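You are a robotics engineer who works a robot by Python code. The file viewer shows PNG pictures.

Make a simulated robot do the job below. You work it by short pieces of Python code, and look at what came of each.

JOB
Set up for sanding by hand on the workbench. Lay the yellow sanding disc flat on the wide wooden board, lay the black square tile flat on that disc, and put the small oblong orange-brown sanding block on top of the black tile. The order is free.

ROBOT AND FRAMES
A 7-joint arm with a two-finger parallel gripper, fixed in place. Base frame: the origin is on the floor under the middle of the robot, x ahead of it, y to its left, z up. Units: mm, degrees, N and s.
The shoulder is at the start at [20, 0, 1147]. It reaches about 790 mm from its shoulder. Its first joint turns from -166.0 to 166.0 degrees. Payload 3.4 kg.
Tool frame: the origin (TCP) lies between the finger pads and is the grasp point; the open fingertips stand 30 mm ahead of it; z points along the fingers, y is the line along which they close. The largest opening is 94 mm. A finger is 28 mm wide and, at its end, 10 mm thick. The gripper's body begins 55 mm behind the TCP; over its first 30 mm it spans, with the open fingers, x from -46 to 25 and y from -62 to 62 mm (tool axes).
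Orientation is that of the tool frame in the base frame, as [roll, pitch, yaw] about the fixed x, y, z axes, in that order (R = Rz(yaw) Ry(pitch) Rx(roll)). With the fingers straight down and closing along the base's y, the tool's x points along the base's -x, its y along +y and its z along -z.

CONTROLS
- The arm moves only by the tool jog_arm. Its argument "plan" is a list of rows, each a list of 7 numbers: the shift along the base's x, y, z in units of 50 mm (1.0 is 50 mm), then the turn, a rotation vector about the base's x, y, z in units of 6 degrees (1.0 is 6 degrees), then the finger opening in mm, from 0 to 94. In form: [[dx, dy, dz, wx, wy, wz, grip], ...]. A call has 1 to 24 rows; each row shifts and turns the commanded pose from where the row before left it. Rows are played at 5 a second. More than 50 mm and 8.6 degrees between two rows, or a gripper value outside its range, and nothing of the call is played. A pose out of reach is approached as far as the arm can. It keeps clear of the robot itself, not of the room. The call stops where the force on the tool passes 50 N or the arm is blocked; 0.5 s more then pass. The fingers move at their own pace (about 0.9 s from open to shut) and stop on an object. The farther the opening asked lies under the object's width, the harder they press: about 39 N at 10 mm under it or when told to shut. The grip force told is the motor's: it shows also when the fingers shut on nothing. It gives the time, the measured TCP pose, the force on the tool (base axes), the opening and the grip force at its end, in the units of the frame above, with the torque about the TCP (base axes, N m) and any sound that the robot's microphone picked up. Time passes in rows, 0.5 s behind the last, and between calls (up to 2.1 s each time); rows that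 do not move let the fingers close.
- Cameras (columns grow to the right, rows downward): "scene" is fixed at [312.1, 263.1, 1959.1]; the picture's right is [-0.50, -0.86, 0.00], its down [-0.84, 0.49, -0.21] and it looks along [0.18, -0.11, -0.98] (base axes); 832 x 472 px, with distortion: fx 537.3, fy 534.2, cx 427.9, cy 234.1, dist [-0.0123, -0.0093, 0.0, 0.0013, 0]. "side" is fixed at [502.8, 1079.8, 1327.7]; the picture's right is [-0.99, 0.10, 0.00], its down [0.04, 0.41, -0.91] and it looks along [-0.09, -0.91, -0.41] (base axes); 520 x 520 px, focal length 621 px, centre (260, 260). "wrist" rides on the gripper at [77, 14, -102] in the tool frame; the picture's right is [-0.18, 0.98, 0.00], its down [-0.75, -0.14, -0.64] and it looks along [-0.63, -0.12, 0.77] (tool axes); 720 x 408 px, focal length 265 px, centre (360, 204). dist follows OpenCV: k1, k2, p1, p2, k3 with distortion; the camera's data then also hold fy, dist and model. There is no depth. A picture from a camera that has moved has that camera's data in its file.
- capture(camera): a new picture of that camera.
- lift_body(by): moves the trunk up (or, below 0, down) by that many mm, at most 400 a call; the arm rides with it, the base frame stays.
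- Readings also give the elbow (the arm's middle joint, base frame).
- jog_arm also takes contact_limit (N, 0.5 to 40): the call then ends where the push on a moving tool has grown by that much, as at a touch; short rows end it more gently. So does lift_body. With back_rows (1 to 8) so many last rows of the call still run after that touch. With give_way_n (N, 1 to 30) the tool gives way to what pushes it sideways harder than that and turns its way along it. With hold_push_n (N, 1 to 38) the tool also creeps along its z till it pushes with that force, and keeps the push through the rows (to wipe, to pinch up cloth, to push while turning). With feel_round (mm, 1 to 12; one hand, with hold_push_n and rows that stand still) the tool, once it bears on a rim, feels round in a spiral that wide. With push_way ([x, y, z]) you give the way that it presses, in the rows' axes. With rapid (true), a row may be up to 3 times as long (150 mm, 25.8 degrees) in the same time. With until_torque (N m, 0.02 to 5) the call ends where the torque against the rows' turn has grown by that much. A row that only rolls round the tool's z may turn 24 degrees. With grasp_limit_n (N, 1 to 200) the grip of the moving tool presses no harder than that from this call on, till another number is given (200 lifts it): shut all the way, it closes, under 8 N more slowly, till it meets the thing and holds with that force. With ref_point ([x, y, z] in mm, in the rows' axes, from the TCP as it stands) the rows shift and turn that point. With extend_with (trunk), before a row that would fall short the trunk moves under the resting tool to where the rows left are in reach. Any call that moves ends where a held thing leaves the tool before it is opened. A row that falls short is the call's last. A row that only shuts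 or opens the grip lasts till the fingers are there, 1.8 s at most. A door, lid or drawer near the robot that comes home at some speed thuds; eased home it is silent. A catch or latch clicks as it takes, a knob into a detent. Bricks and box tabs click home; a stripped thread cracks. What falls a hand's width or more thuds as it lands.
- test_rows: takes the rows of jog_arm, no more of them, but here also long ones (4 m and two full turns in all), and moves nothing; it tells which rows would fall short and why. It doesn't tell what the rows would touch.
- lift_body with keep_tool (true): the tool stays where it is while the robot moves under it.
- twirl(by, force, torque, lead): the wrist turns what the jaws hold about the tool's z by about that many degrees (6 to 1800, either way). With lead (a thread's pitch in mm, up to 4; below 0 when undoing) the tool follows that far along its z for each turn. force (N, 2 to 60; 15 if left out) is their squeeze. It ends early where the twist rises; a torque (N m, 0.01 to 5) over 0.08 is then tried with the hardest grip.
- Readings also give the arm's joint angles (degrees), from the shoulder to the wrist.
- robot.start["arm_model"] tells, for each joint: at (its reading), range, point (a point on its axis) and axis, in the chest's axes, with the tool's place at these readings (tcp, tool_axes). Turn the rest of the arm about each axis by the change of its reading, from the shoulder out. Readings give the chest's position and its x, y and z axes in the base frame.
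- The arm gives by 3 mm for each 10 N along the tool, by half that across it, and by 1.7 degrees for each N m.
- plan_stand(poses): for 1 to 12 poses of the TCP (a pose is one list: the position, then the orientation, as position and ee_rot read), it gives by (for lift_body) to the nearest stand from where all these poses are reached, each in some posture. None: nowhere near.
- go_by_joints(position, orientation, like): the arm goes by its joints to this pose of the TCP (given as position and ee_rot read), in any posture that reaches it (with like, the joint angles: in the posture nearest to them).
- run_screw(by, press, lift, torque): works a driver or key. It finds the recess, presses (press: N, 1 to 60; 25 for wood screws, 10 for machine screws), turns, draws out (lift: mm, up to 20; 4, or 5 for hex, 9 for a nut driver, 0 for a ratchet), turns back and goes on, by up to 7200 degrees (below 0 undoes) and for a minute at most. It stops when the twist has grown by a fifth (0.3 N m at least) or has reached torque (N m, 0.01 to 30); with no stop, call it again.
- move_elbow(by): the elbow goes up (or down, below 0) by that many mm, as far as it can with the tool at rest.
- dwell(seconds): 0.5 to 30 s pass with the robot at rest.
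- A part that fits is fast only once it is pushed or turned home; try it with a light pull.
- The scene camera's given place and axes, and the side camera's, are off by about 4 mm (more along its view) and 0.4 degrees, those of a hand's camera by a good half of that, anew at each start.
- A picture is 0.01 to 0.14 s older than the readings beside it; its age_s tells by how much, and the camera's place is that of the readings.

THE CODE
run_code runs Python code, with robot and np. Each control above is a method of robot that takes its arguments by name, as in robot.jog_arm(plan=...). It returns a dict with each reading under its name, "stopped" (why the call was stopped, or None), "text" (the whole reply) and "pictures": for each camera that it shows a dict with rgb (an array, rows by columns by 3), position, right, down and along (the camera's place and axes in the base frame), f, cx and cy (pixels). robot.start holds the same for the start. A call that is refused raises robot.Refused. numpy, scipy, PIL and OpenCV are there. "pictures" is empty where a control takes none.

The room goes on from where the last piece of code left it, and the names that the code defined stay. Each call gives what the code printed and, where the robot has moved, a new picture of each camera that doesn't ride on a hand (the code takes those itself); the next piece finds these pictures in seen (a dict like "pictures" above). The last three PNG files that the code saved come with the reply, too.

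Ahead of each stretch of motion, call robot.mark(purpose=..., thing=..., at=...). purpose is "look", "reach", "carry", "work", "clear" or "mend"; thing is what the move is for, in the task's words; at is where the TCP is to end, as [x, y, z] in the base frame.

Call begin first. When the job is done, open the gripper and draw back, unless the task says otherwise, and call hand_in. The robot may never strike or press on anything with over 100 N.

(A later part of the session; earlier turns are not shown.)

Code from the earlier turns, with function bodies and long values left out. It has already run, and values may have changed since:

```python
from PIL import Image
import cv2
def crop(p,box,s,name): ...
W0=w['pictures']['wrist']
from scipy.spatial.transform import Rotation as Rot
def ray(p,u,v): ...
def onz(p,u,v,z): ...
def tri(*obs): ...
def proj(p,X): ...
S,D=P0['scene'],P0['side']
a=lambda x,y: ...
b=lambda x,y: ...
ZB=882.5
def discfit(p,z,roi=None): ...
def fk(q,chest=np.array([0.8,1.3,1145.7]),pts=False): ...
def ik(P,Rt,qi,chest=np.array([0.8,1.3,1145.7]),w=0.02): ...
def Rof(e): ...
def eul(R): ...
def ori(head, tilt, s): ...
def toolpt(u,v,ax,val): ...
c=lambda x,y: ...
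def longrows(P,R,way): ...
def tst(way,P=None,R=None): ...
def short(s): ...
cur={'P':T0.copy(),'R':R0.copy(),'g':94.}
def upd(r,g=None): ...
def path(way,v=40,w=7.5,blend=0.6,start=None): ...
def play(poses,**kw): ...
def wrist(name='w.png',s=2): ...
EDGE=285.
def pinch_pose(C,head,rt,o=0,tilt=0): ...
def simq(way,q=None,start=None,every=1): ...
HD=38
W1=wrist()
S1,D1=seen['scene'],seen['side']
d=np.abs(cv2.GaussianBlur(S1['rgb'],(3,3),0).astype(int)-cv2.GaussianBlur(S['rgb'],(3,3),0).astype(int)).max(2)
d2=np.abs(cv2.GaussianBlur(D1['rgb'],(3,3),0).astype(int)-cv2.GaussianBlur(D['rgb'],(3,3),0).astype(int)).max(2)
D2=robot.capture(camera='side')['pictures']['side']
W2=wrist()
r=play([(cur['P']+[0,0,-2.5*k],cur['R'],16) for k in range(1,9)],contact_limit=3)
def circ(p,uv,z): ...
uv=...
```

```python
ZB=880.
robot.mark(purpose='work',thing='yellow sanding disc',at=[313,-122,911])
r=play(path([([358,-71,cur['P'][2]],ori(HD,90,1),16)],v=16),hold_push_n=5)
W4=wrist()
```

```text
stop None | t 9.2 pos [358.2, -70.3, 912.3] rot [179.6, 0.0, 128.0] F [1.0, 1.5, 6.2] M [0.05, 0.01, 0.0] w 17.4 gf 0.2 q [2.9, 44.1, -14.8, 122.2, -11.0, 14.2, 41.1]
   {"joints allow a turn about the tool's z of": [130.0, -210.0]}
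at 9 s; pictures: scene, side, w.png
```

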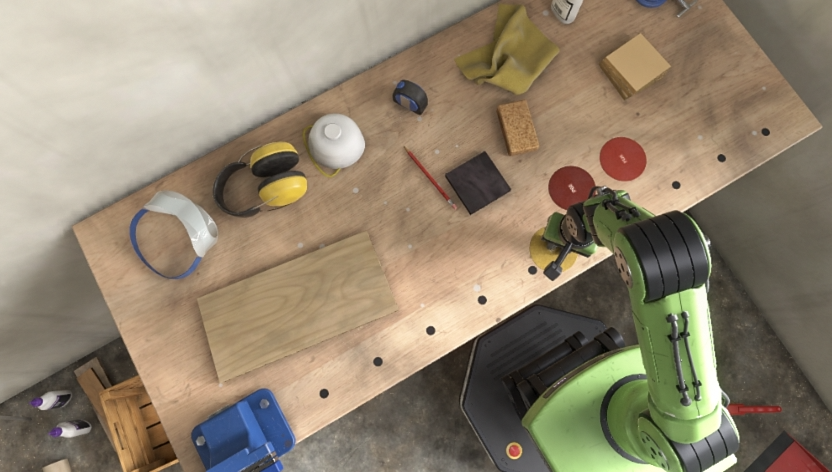

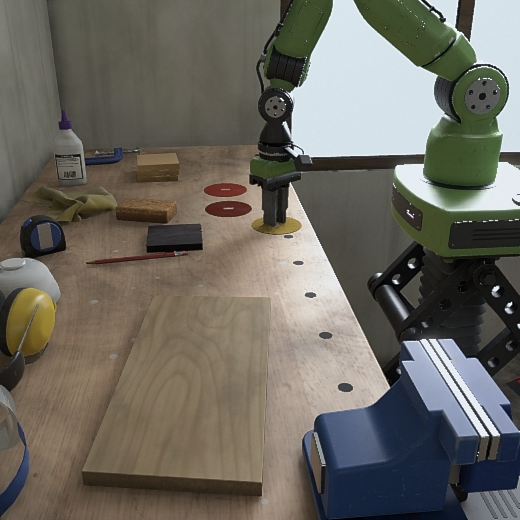

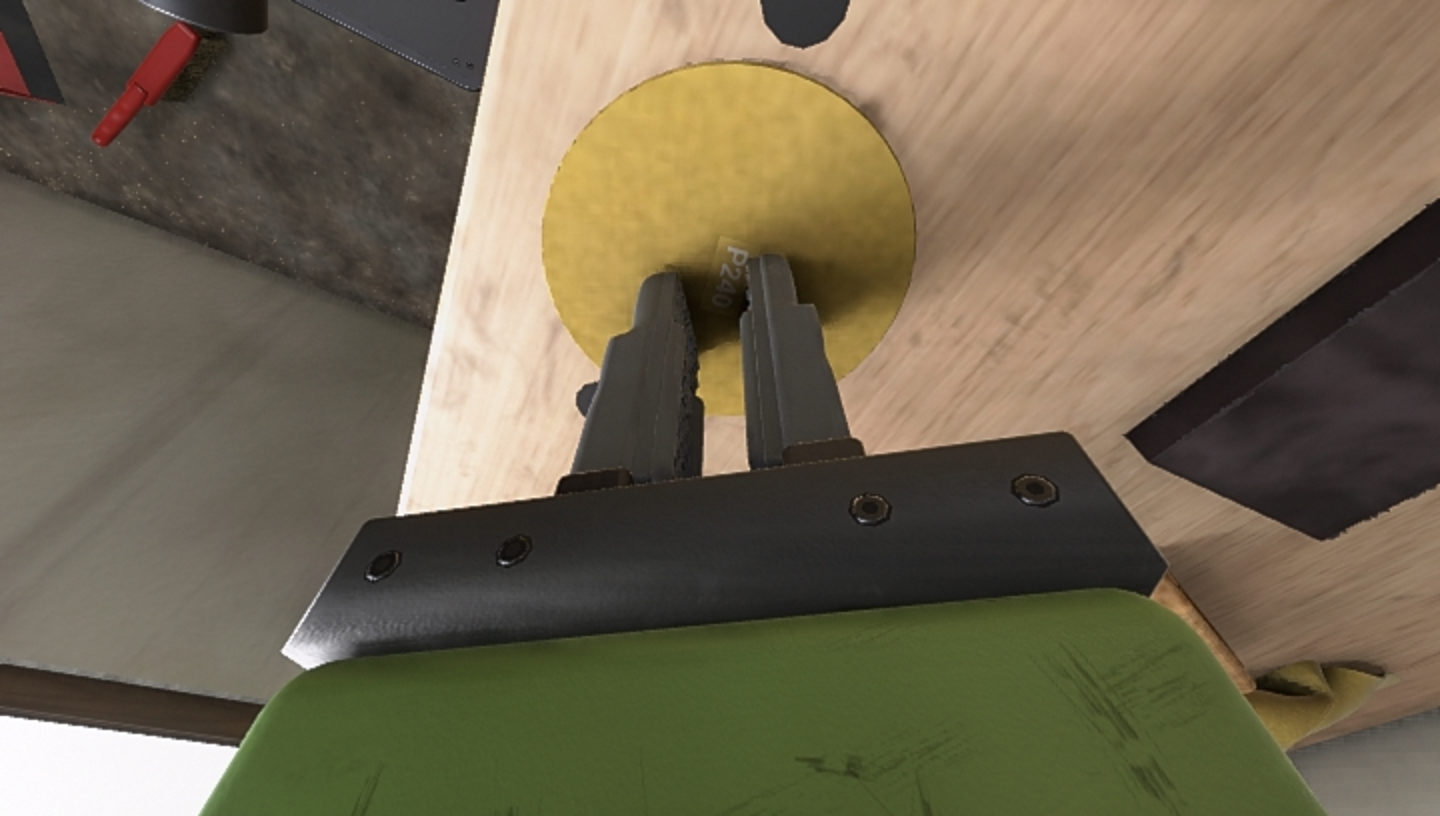

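```python
def ycont(p,roi=None):
    hsv=cv2.cvtColor(p['rgb'],cv2.COLOR_RGB2HSV)
    m=((hsv[...,0]>18)&(hsv[...,0]<32)&(hsv[...,1]>115)&(hsv[...,2]>60)).astype(np.uint8)
    if roi:
        mm=np.zeros_like(m);x0,y0,x1,y1=roi;mm[y0:y1,x0:x1]=m[y0:y1,x0:x1];m=mm
    return max(cv2.findContours(m,cv2.RETR_EXTERNAL,cv2.CHAIN_APPROX_NONE)[0],key=cv2.contourArea)[:,0]
def rdisc(p,z,roi=None,tol=1.0):
    X=np.array([onz(p,u,v,z)[:2] for u,v in ycont(p,roi)]);g=np.random.default_rng(0);best=None
    fit=lambda Y:np.linalg.lstsq(np.c_[2*Y,np.ones(len(Y))],(Y**2).sum(1),rcond=None)[0]
    for _ in range(400):
        s=fit(X[g.choice(len(X),3,replace=False)]);rr=np.sqrt(abs(s[2]+s[0]**2+s[1]**2))
        inl=np.abs(np.linalg.norm(X-s[:2],axis=1)-rr)<tol
        if 44<rr<55 and (best is None or inl.sum()>best.sum()):best=inl
    s=fit(X[best]);return s[:2],2*np.sqrt(s[2]+s[0]**2+s[1]**2),best.mean()
c4,dd,fr=rdisc(W4,879.5,(200,0,520,230));e4=[onz(W4,u/2,v/2,878)[0] for u,v in [(499,2),(433,330),(397,512)]]
print(c4,dd,fr,e4)
dx=c4[0]-np.mean(e4)-11.5
print('dx',dx)
assert 45<dx<65
tgt=cur['P']+[-dx,-62,0]
robot.mark(purpose='work',thing='yellow sanding disc',at=[float(x) for x in tgt])
r=play(path([(tgt,ori(HD,90,1),16)],v=10),hold_push_n=7)
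W5=wrist()
print(rdisc(W5,879.5,(200,0,520,230)))
```

```text
[354.8  -57.63] 98.7490649482826 0.6176470588235294 [np.float64(285.76273654660787), np.float64(285.73110314831706), np.float64(285.9151319153855)]
dx 57.500367749527754
stop None | t 11.7 pos [300.3, -131.8, 912.3] rot [-179.7, 0.2, 128.2] F [2.5, 1.6, 7.5] M [0.13, -0.07, -0.05] w 15.4 gf 1.3 q [12.5, 42.6, -19.7, 130.5, -13.2, 8.2, 26.5]
   {"joints allow a turn about the tool's z of": [140.0, -190.0]}
(array([ 311.02, -104.23]), np.float64(99.14548889811763), np.float64(0.6435643564356436))
at 12 s; pictures: scene, side, w.png
```

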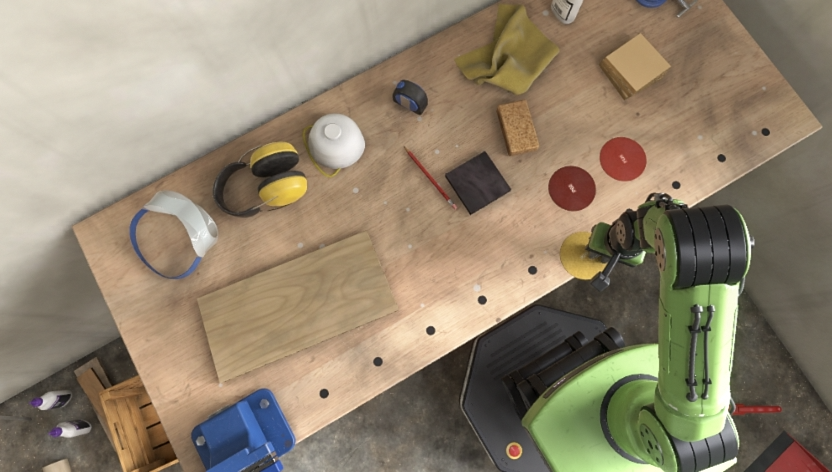

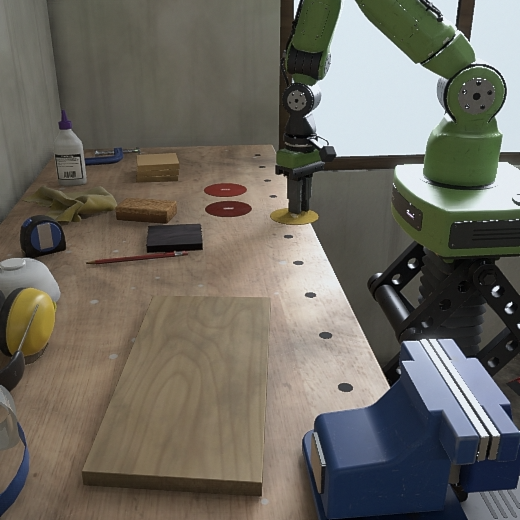

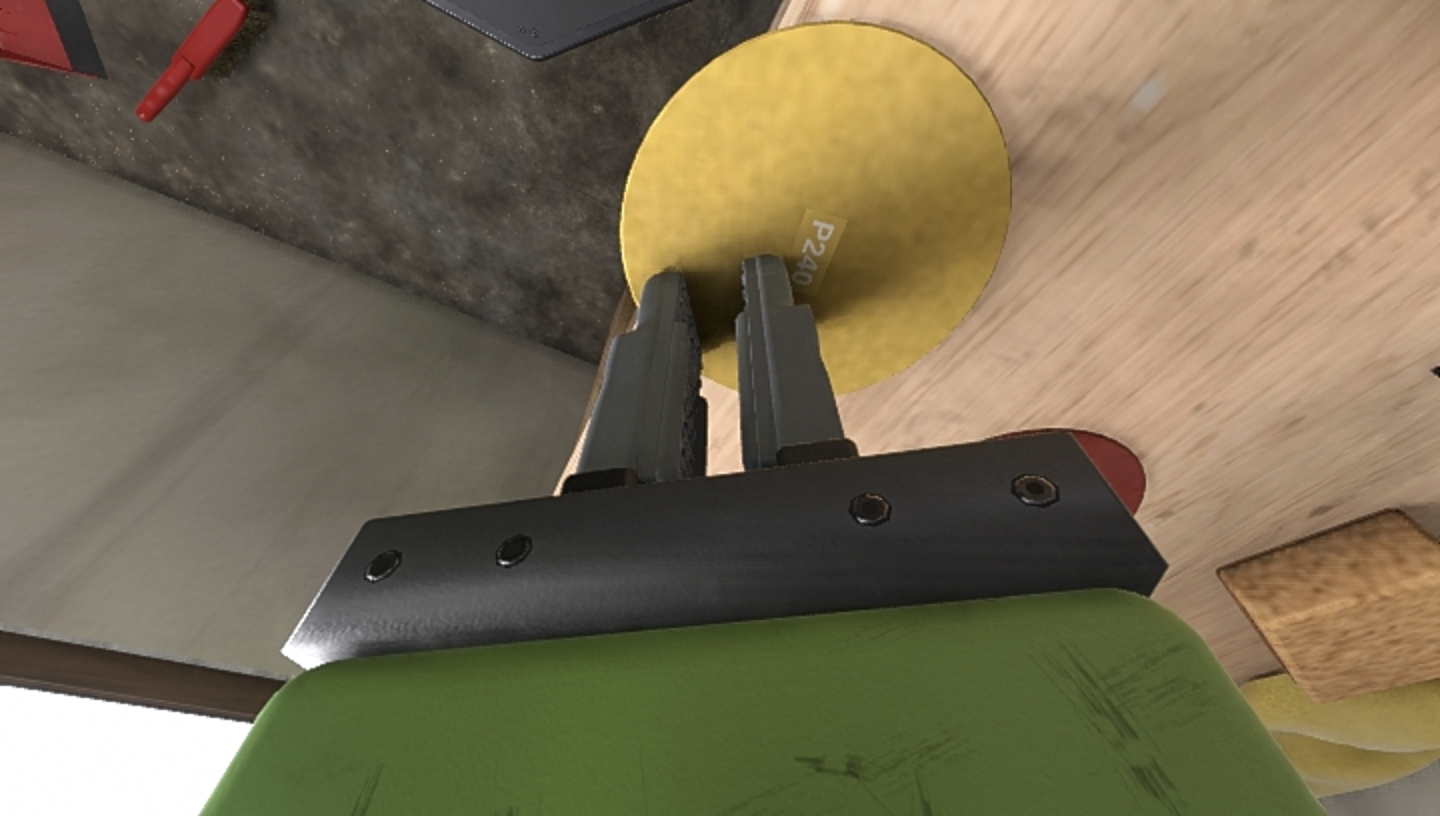

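```python
tgt=cur['P']+[-17,-6,0]
robot.mark(purpose='work',thing='yellow sanding disc',at=[float(x) for x in tgt])
r=play(path([(tgt,ori(HD,90,1),16)],v=6,blend=0.3),hold_push_n=6)
W6=wrist()
print(rdisc(W6,879.5,(200,0,560,230)))
```

```text
stop None | t 13.2 pos [282.8, -138.8, 911.0] rot [179.9, 0.2, 127.9] F [2.8, 2.0, 7.8] M [0.12, -0.16, -0.01] w 15.4 gf 1.2 q [14.6, 42.1, -20.6, 133.4, -13.8, 5.9, 23.4]
   {"joints allow a turn about the tool's z of": [140.0, -190.0]}
(array([ 302.82, -108.13]), np.float64(99.41690233487402), np.float64(0.7384868421052632))
at 13 s; pictures: scene, side, w.png
```

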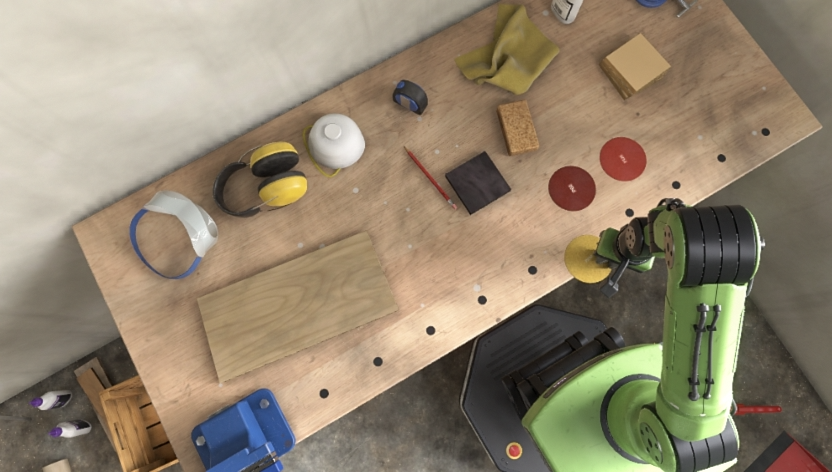

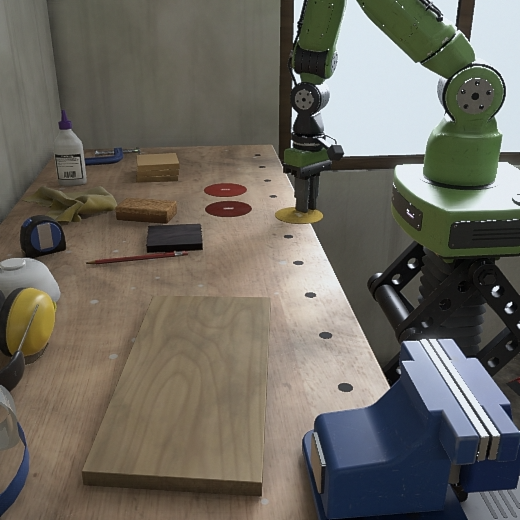

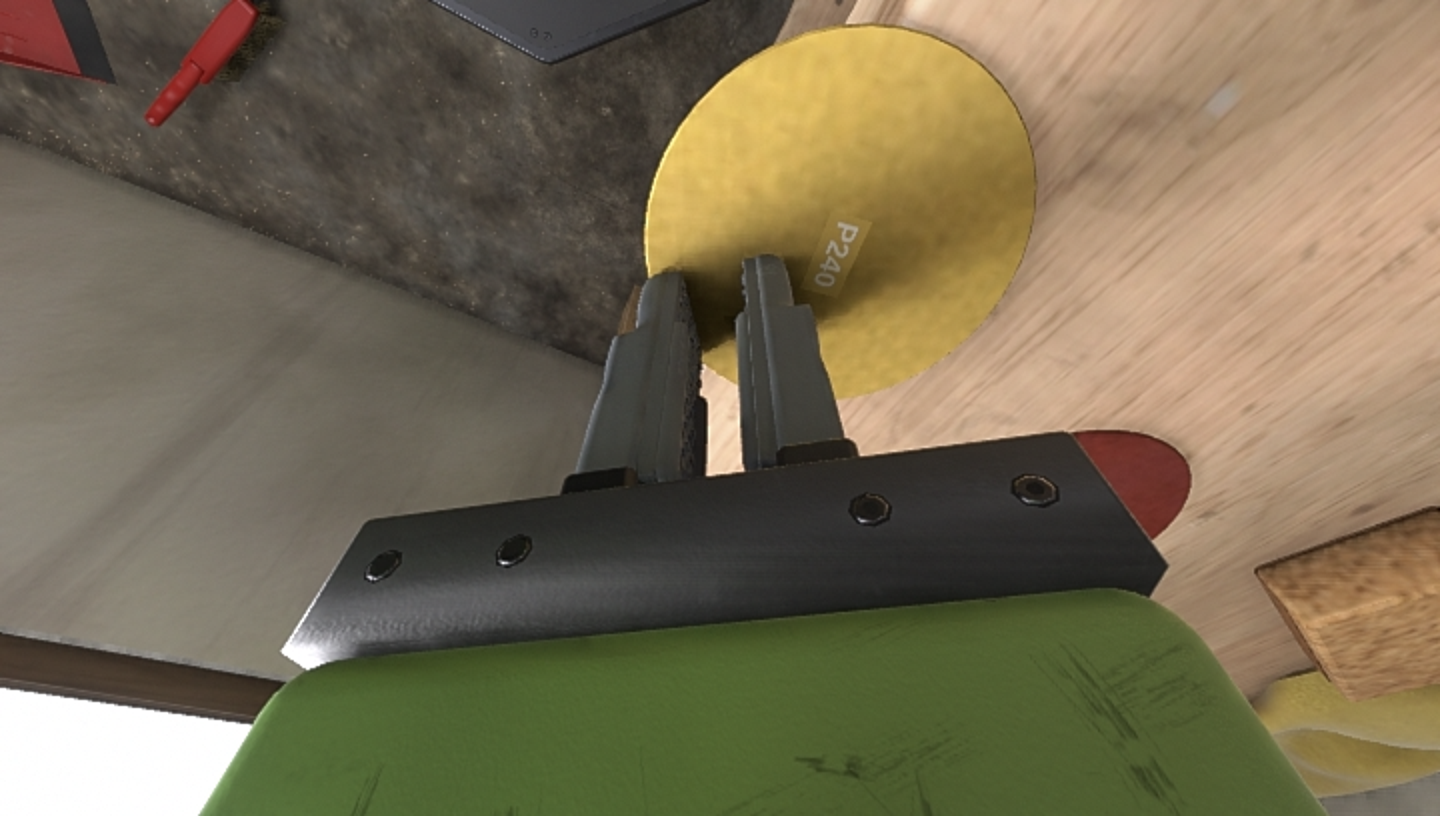

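```python
def boxpts(x0,x1,y0,y1,z0,z1,st=4):
    g=[np.linspace(a,b,max(2,int(abs(b-a)/st)+1)) for a,b in((x0,x1),(y0,y1),(z0,z1))]
    return np.array(np.meshgrid(*g)).reshape(3,-1).T
BODY=np.r_[boxpts(-46,25,-49,49,-55,-110,8),boxpts(60,97,-5,33,-85,-125,8),boxpts(-45,45,-50,50,-110,-250,15)]
def hand(g):
    h=g/2;L=[BODY]
    for s in(1,-1): L+=[boxpts(-14,14,s*h,s*(h+10),3,30.5,3),boxpts(-14,14,s*h,s*(h+15),-55,3)]
    return np.vstack(L)
def sd_box(X,c,half,yaw=0):
    Y=np.abs((X-c)@Rot.from_euler('z',yaw,degrees=True).as_matrix())-half
    return np.linalg.norm(np.maximum(Y,0),axis=1)+np.minimum(Y.max(1),0)
def sd_disc(X,c,rad=50,hh=0.8):
    Y=np.c_[np.linalg.norm(X[:,:2]-np.array(c)[:2],axis=1)-rad,np.abs(X[:,2]-c[2])-hh]
    return np.linalg.norm(np.maximum(Y,0),axis=1)+np.minimum(Y.max(1),0)
bench=lambda X:sd_box(X,np.array([EDGE+290,0,ZB-25]),np.array([290,750,25.5]))
def clear(poses,obs):
    for n,f in obs.items(): print(n,[int(round(f(hand(g)@R.T+P).min())) for P,R,g in poses])
def tip(T,R): return np.array(T,float)-30*R[:,2]
C=np.array([302.2,-111,881.])
def swing(C,h,rt,o,g,rad,ztop,up=14):
    f=ori(h,0,1)[:,2];l=ori(h,0,1)[:,0];B=C+l*o
    w=[(cur['P']+[0,0,up],cur['R'],cur['g'])]
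    for tilt,back,z in ((65,rad-8,ztop+26),(35,rad+8,ztop+24),(0,rad+11,C[2])):
        R=ori(h,tilt,1);T=B-f*back;T[2]=z;w.append((tip(T,R),R,g if tilt<60 else (g+cur['g'])/2))
    return w
for h in (30,33,36,40):
    o=5;rt=(17+3+(14-o)*np.sin(np.radians(h)))/np.cos(np.radians(h))
    P,R=pinch_pose(C,h,rt,o);w=swing(C,h,rt,o,26,50,882)
    print(h,round(rt,1),short(tst(w+[(P,R,26),(P+[15,0,60],ori(h,12,1),0),([410,-70,985],ori(65,20,1),0)],cur['P'],cur['R'])))
ps=path(swing(C,36,31,5,26,50,882),v=14,w=7)
print(len(ps));clear(ps,{'bench':bench,'disc':lambda X:sd_disc(X,C)})
```

```text
30 28.3 3,4,5,6,7:body:5.0
33 29.7 OK
36 31.3 OK
40 33.7 OK
17
bench [2, 10, 16, 20, 24, 28, 29, 30, 31, 32, 31, 29, 27, 27, 27, 26, 26]
disc [0, 8, 13, 15, 17, 19, 18, 18, 18, 19, 17, 14, 12, 12, 14, 16, 16]
at 13 s; pictures: scene, side
```

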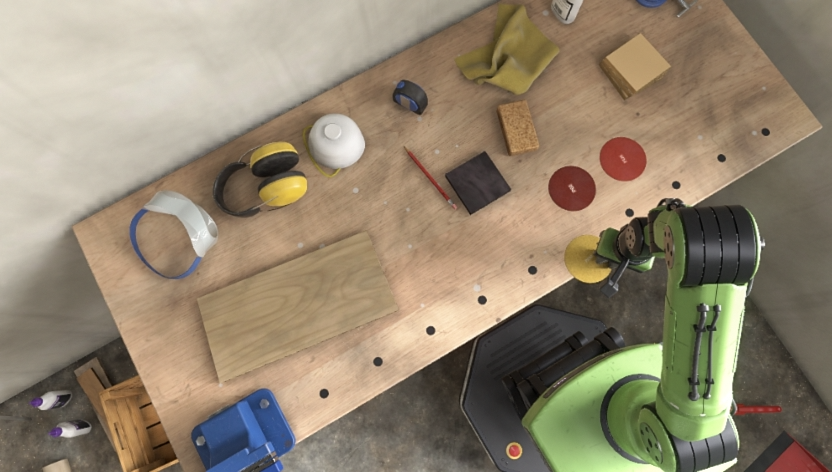

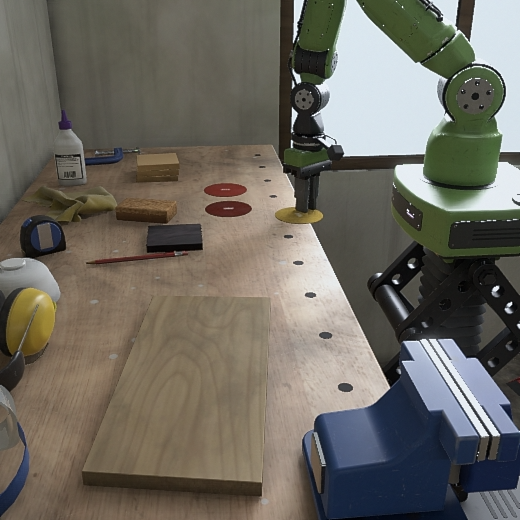

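```python
HP=36
ps=path(swing(C+[0,0,1],HP,31,5,26,50,883,up=17),v=14,w=7)
t=tst(ps,cur['P'],cur['R']);print(t);assert t.startswith('every')
P,R=pinch_pose(C,HP,31,5)
robot.mark(purpose='reach',thing='yellow sanding disc',at=[float(x) for x in P])
r=play(ps);print(ps[-1][0],eul(ps[-1][1]))
W7=wrist()
crop(robot.capture(camera='side')['pictures']['side'],(260,160,410,260),7,'b.png')
crop(robot.capture(camera='scene')['pictures']['scene'],(540,200,700,320),7,'a.png')
```

```text
every row is in reach
stop None | t 17.8 pos [225.8, -161.5, 881.9] rot [90.1, -0.1, 126.4] F [0.1, -0.7, 0.3] M [0.02, 0.01, 0.0] w 26.4 gf 0.1 q [99.0, 94.2, 4.4, 107.2, -65.8, 40.3, -28.7]
   {"joints allow a turn about the tool's z of": [210.0, -140.0]}
[ 225.64 -160.44  882.  ] [ 90.   0. 126.]
at 18 s; pictures: scene, side, w.png, b.png, a.png
```

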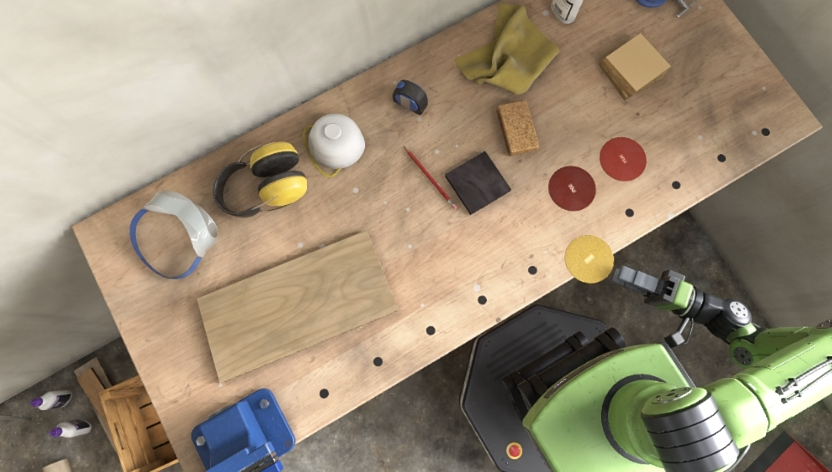

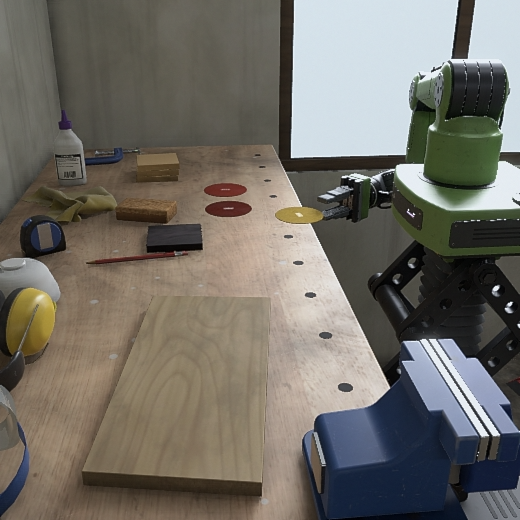

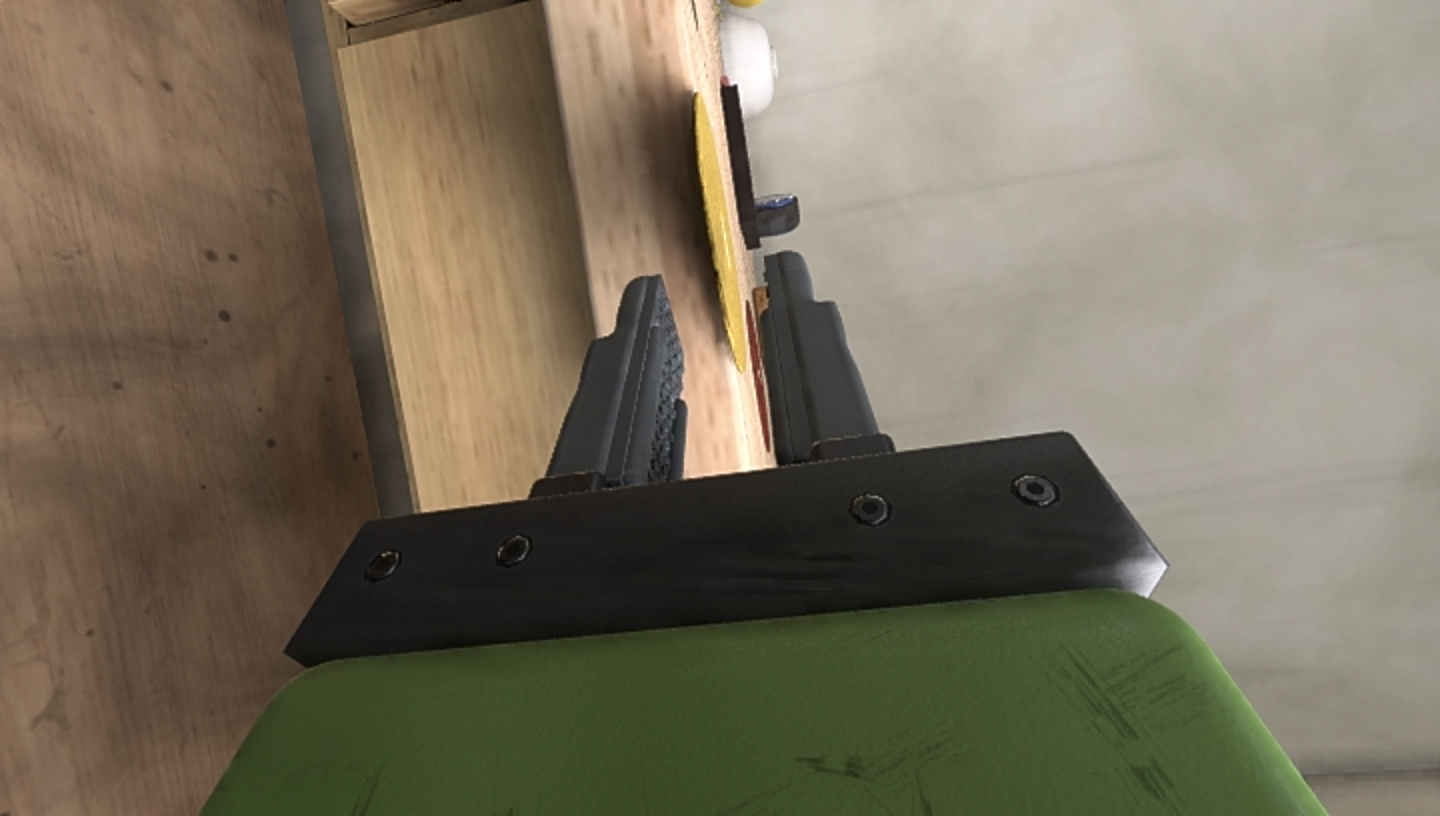

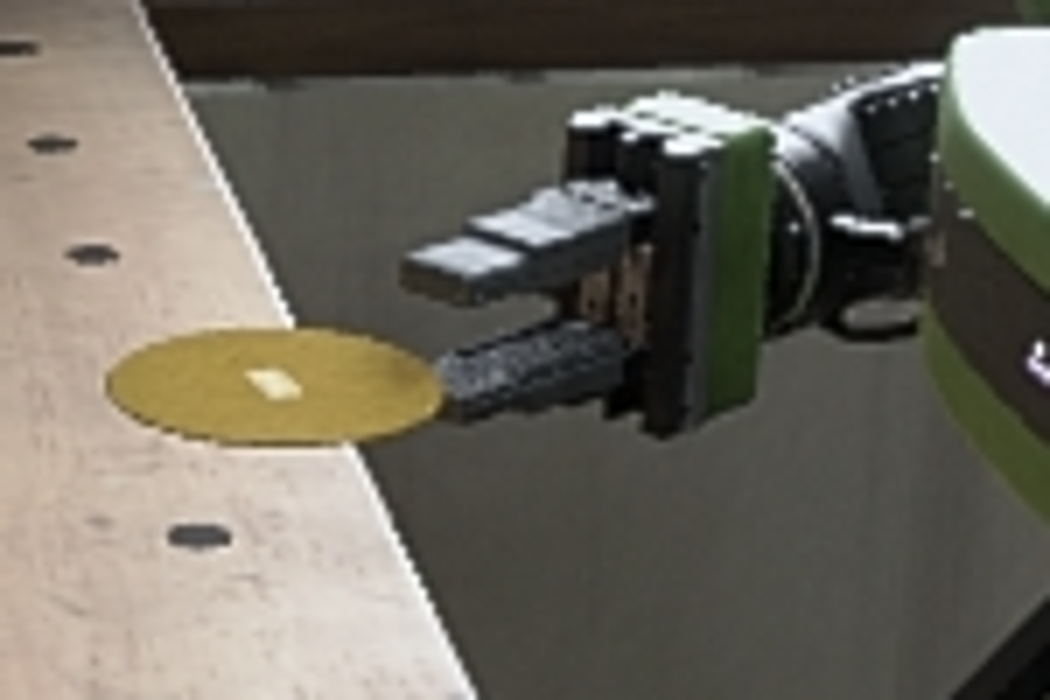

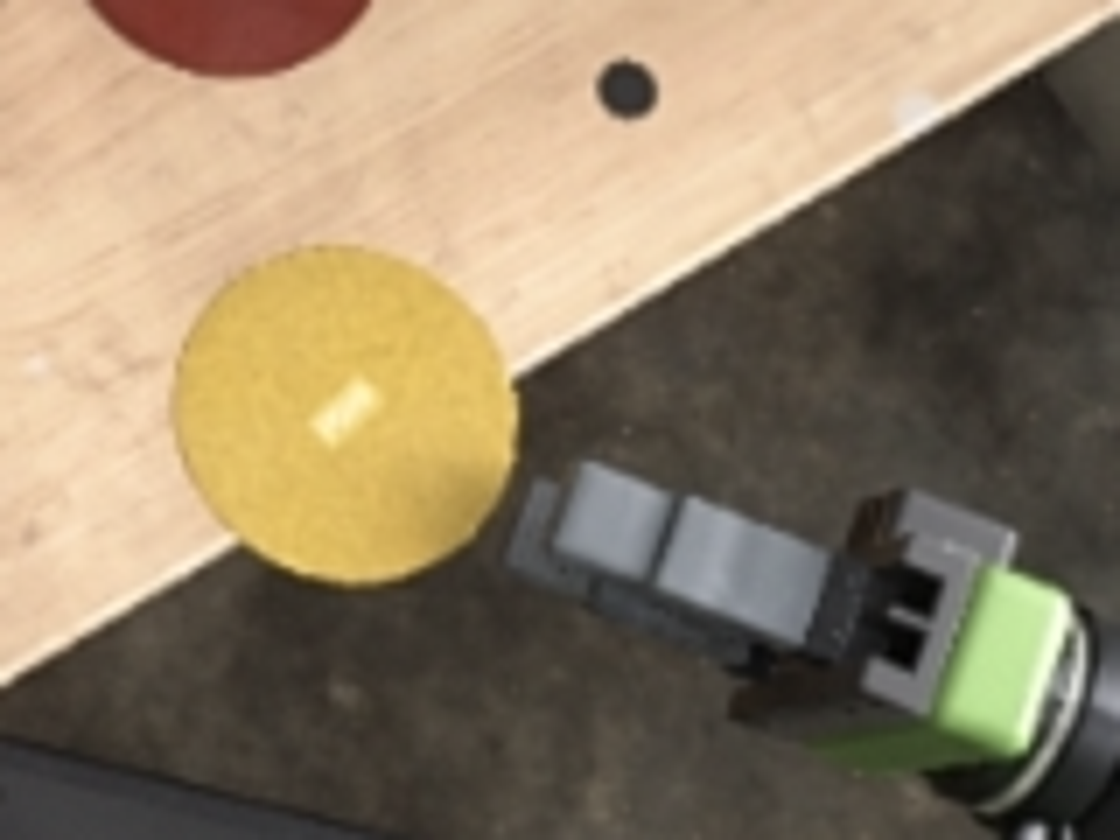

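```python
Sx=seen['scene'];aa=lambda x,y,z:onz(Sx,540+x/7-0.5,200+y/7-0.5,z)
f1,f2=aa(538,479,868.7),aa(504,561,868.7)
print('lower tip',f1,f2,'model',cur['P']+cur['R']@[-14,-13.2,30],cur['P']+cur['R']@[14,-13.2,30])
print('upper tip',aa(585,461,904),aa(552,540,904))
print('disc',aa(346,414,881.5),'edge',aa(517,378,880),aa(238,545,880))
# height of the disc's near rim and of the bench edge from the wrist picture
for uv in [(697,93),(741,372),(748,465),(680,10)]:
    o,d=ray(W7,uv[0]/2,uv[1]/2);print(uv,o+d*(285.5-o[0])/d[0])
print(proj(W7,[cur['P']+cur['R']@[14,s*13.2,30] for s in(-1,1)])*2)
```

```text
lower tip [ 259.54 -153.53  868.7 ] [ 244.51 -131.17  868.7 ] model [ 258.22 -154.96  868.62] [ 241.61 -132.42  868.67]
upper tip [ 258.78 -154.52  904.  ] [ 244.79 -133.52  904.  ]
disc [ 304.19 -111.34  881.5 ] edge [ 287.87 -160.91  880.  ] [287.9  -63.39 880.  ]
(697, 93) [285.5  -60.61 881.9 ]
(741, 372) [ 285.5  -157.5   882.95]
(748, 465) [ 285.5  -190.66  880.6 ]
(680, 10) [285.5  -32.5  880.28]
[[664.17 288.84]
 [760.5  272.33]]
at 18 s; pictures: none, as the robot has not moved
```

```python
R=ori(HP,0,1);P=cur['P']+R[:,2]*31;P[2]=881.6
ps=path([(P,R,14)],v=12,blend=0.4)+[(P,R,0),(P,R,0)]
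r=play(ps);print(P)
W8=wrist()
crop(robot.capture(camera='side')['pictures']['side'],(260,160,410,260),7,'b.png')
crop(robot.capture(camera='scene')['pictures']['scene'],(540,200,700,320),7,'a.png')
```

```text
stop None | t 20.0 pos [250.6, -142.4, 882.8] rot [89.6, -0.2, 126.0] F [0.1, 0.8, 2.2] M [0.14, -0.11, 0.02] w 0.2 gf 39.2 q [95.4, 95.3, 5.6, 110.4, -64.6, 34.9, -31.5]
   {'mean force': [-0.19, 0.77, 2.3], "joints allow a turn about the tool's z of": [210.0, -140.0]}
[ 250.88 -143.28  881.6 ]
at 20 s; pictures: scene, side, w.png, b.png, a.png
```

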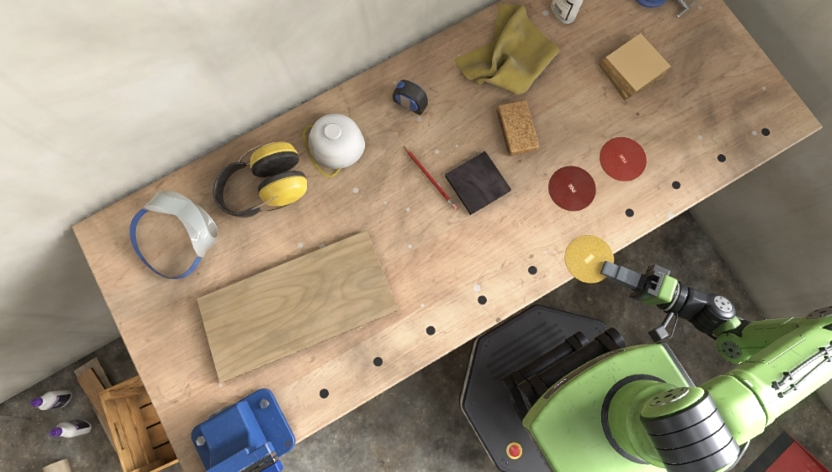

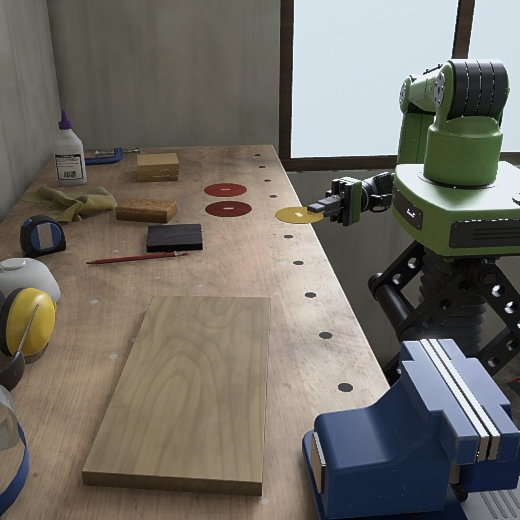

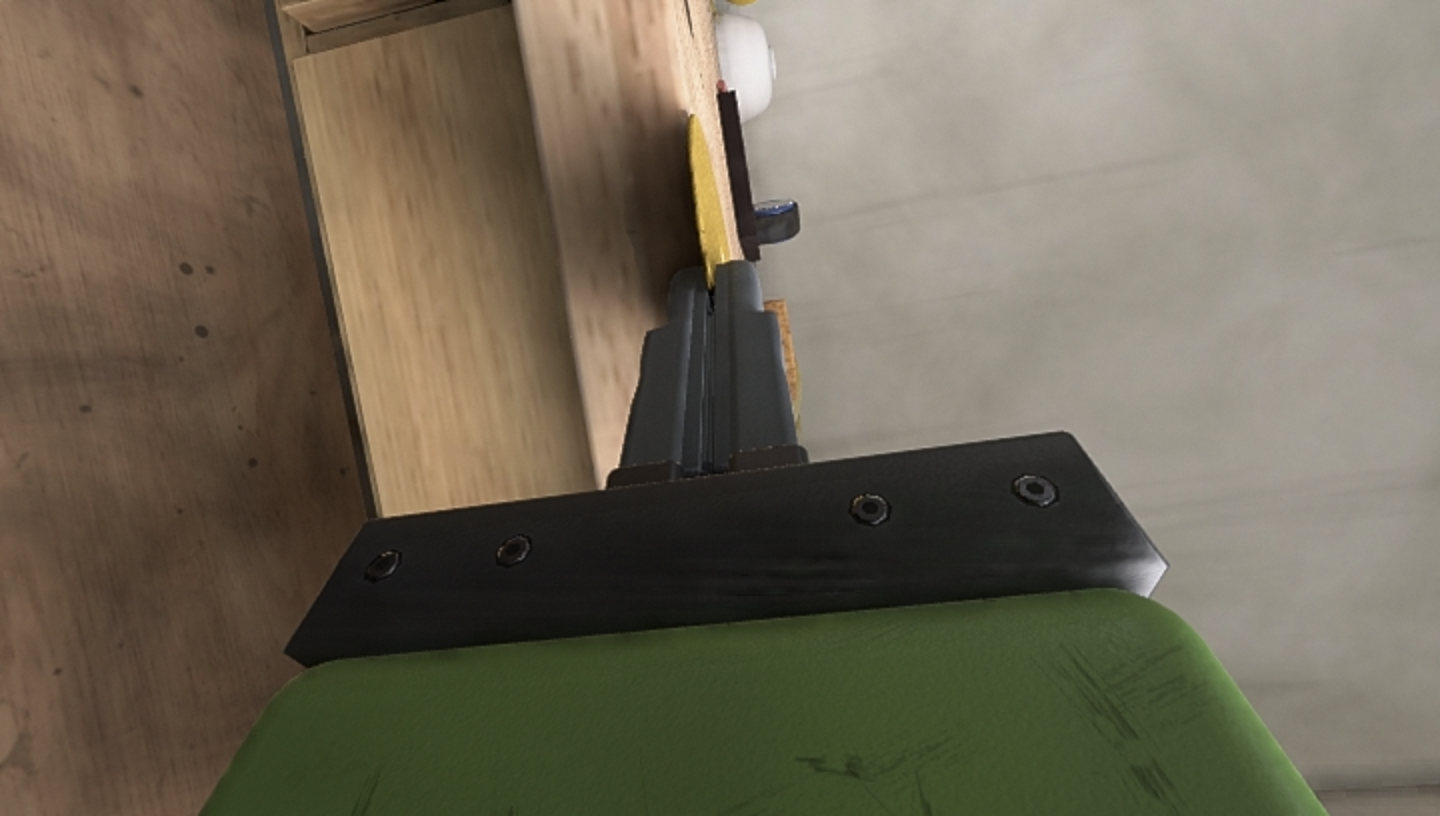

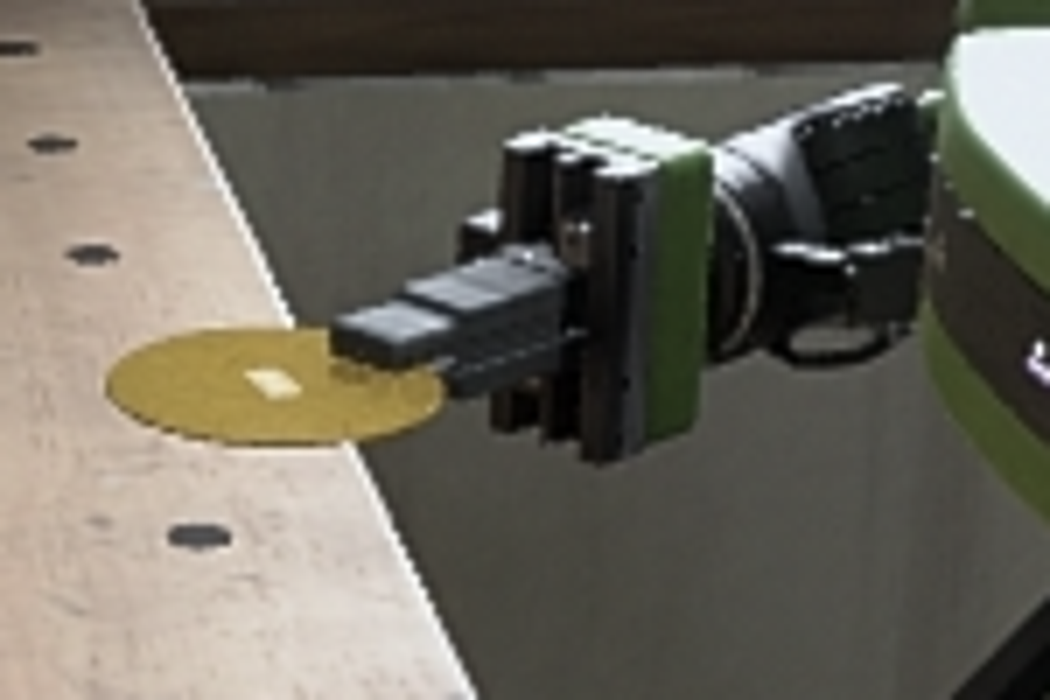

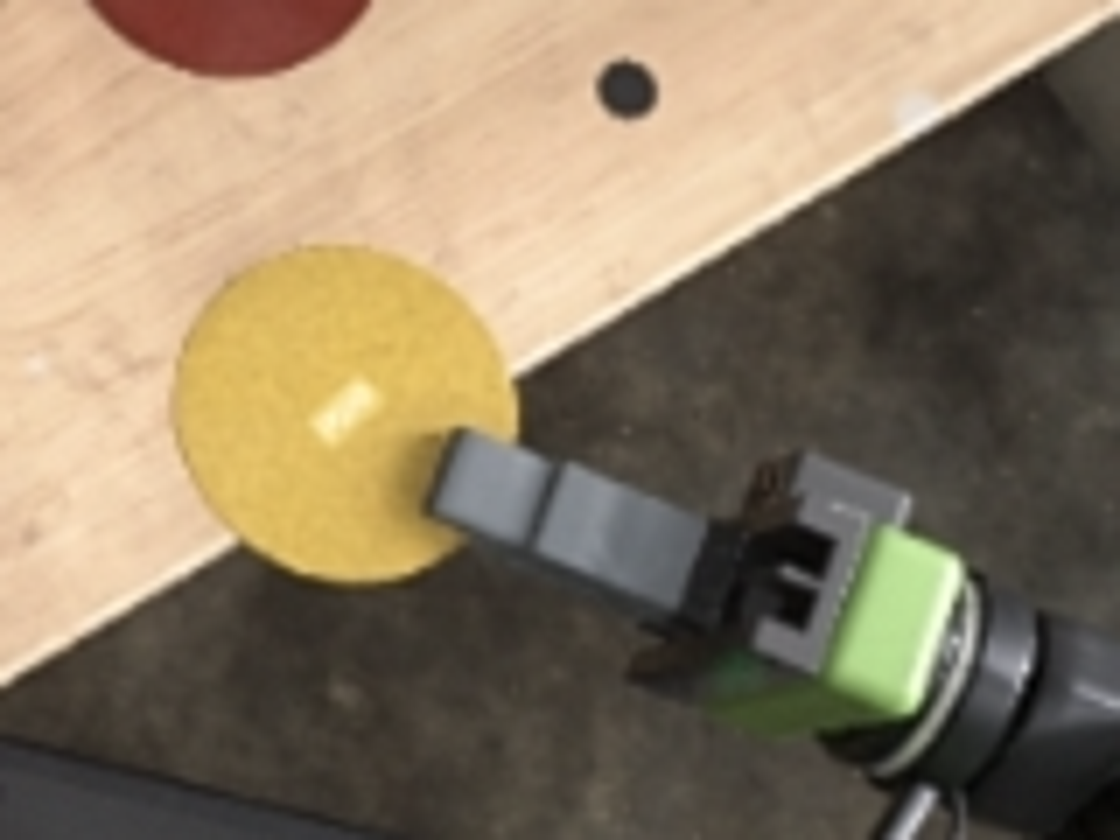

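```python
ZB=880.5;ZD=898.5
crop(S,(180,215,410,395),5,'a.png')
bc=np.array([onz(S,u,v,ZD) for u,v in [(197,298),(369,231),(397.5,308),(220,380)]]);print(bc)
endmid=(bc[1]+bc[2])/2;lng=((bc[0]+bc[3])/2-endmid);lng/=np.linalg.norm(lng)
HB=float(np.degrees(np.arctan2(lng[1],lng[0])));TG=endmid+lng*85+[-2,0,0];print(HB,TG)
board=lambda X:sd_box(X,np.r_[bc.mean(0)[:2],ZD-9],np.array([184,87,9.5]),HB)
tile0=lambda X:sd_box(X,np.array([553,1,888.]),np.array([51,51,8]),2)
dtool=np.array([-4.9,0,60.2])
R1=ori(HB,18,1);fB=ori(HB,0,1)[:,2]
far=TG+fB*51
Pt=far-R1@(dtool+[0,0,50])
P=cur['P'];R=cur['R']
way=[(P+[-2,-1,28],R,0),(P+[12,0,66],ori(40,10,1),0),([400,-75,980],ori(66,18,1),0),(Pt+[-6,-30,32],R1,0),(Pt+[0,0,9],R1,0)]
ps=path(way,v=42,w=7);print(len(ps))
clear(ps,{'bench':bench,'board':board,'tile':tile0})
print('far rim z',[int((p+R_@(dtool+[0,0,50]))[2]) for p,R_,g in ps])
t=tst(ps,cur['P'],cur['R']);print(t)
```

```text
[[628.74 606.89 898.5 ]
 [576.21 246.72 898.5 ]
 [411.79 273.9  898.5 ]
 [463.35 636.08 898.5 ]]
81.79976804659668 [504.12 344.44 898.5 ]
18
bench [2, 19, 42, 38, 44, 54, 64, 68, 67, 65, 63, 61, 59, 57, 55, 47, 34, 31]
board [409, 410, 407, 393, 370, 348, 327, 297, 258, 218, 179, 140, 103, 70, 49, 40, 27, 24]
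tile [236, 235, 230, 209, 176, 143, 115, 99, 89, 75, 64, 54, 51, 61, 70, 74, 68, 67]
far rim z [888, 908, 923, 931, 935, 939, 943, 944, 943, 941, 939, 937, 935, 933, 931, 923, 910, 907]
every row is in reach
at 20 s; pictures: scene, side, a.png
```

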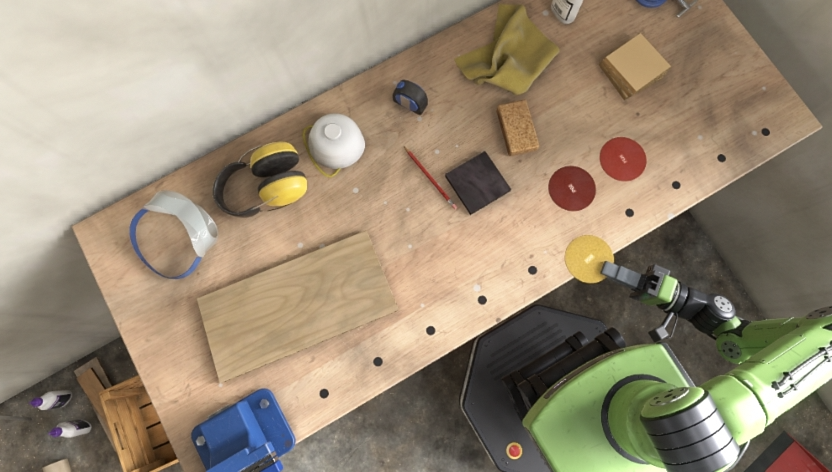

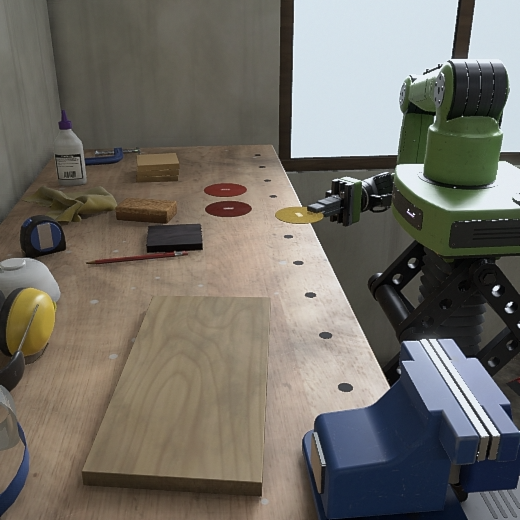

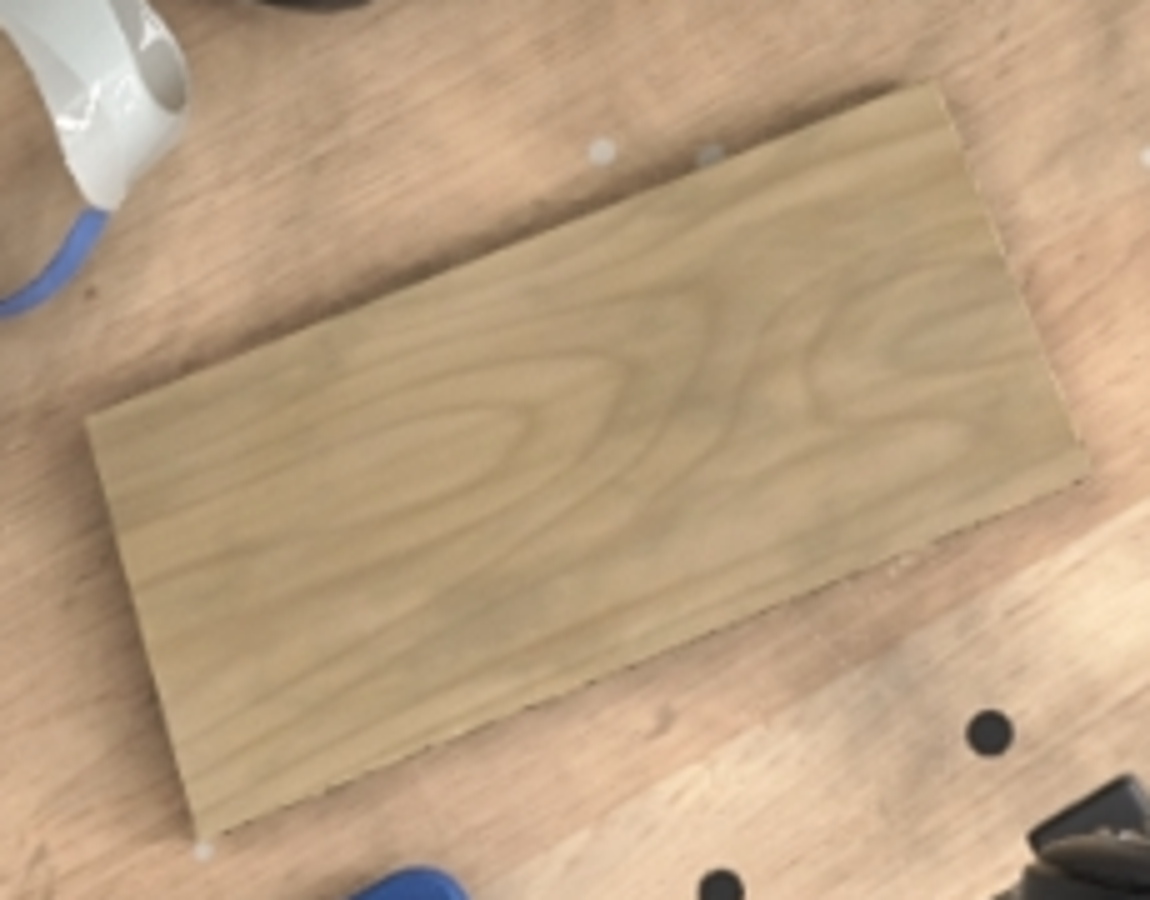

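```python
robot.mark(purpose='carry',thing='yellow sanding disc',at=[float(x) for x in Pt])
r=play(ps);print(ps[-1][0],eul(R1))
W9=wrist()
crop(robot.capture(camera='side')['pictures']['side'],(130,200,300,360),6,'b.png')
crop(D,(70,455,280,505),6,'a.png')
```

```text
stop None | t 24.8 pos [490.7, 291.1, 937.7] rot [108.5, 0.1, 171.7] F [-0.1, 0.3, 0.1] M [-0.02, 0.02, -0.01] w 0.2 gf 39.3 q [13.1, 82.8, 36.4, 82.6, -36.5, 12.6, 9.6]
   {"joints allow a turn about the tool's z of": [210.0, -210.0]}
[491.6  291.88 941.55] [108.    0.  171.8]
at 25 s; pictures: scene, side, w.png, b.png, a.png
```

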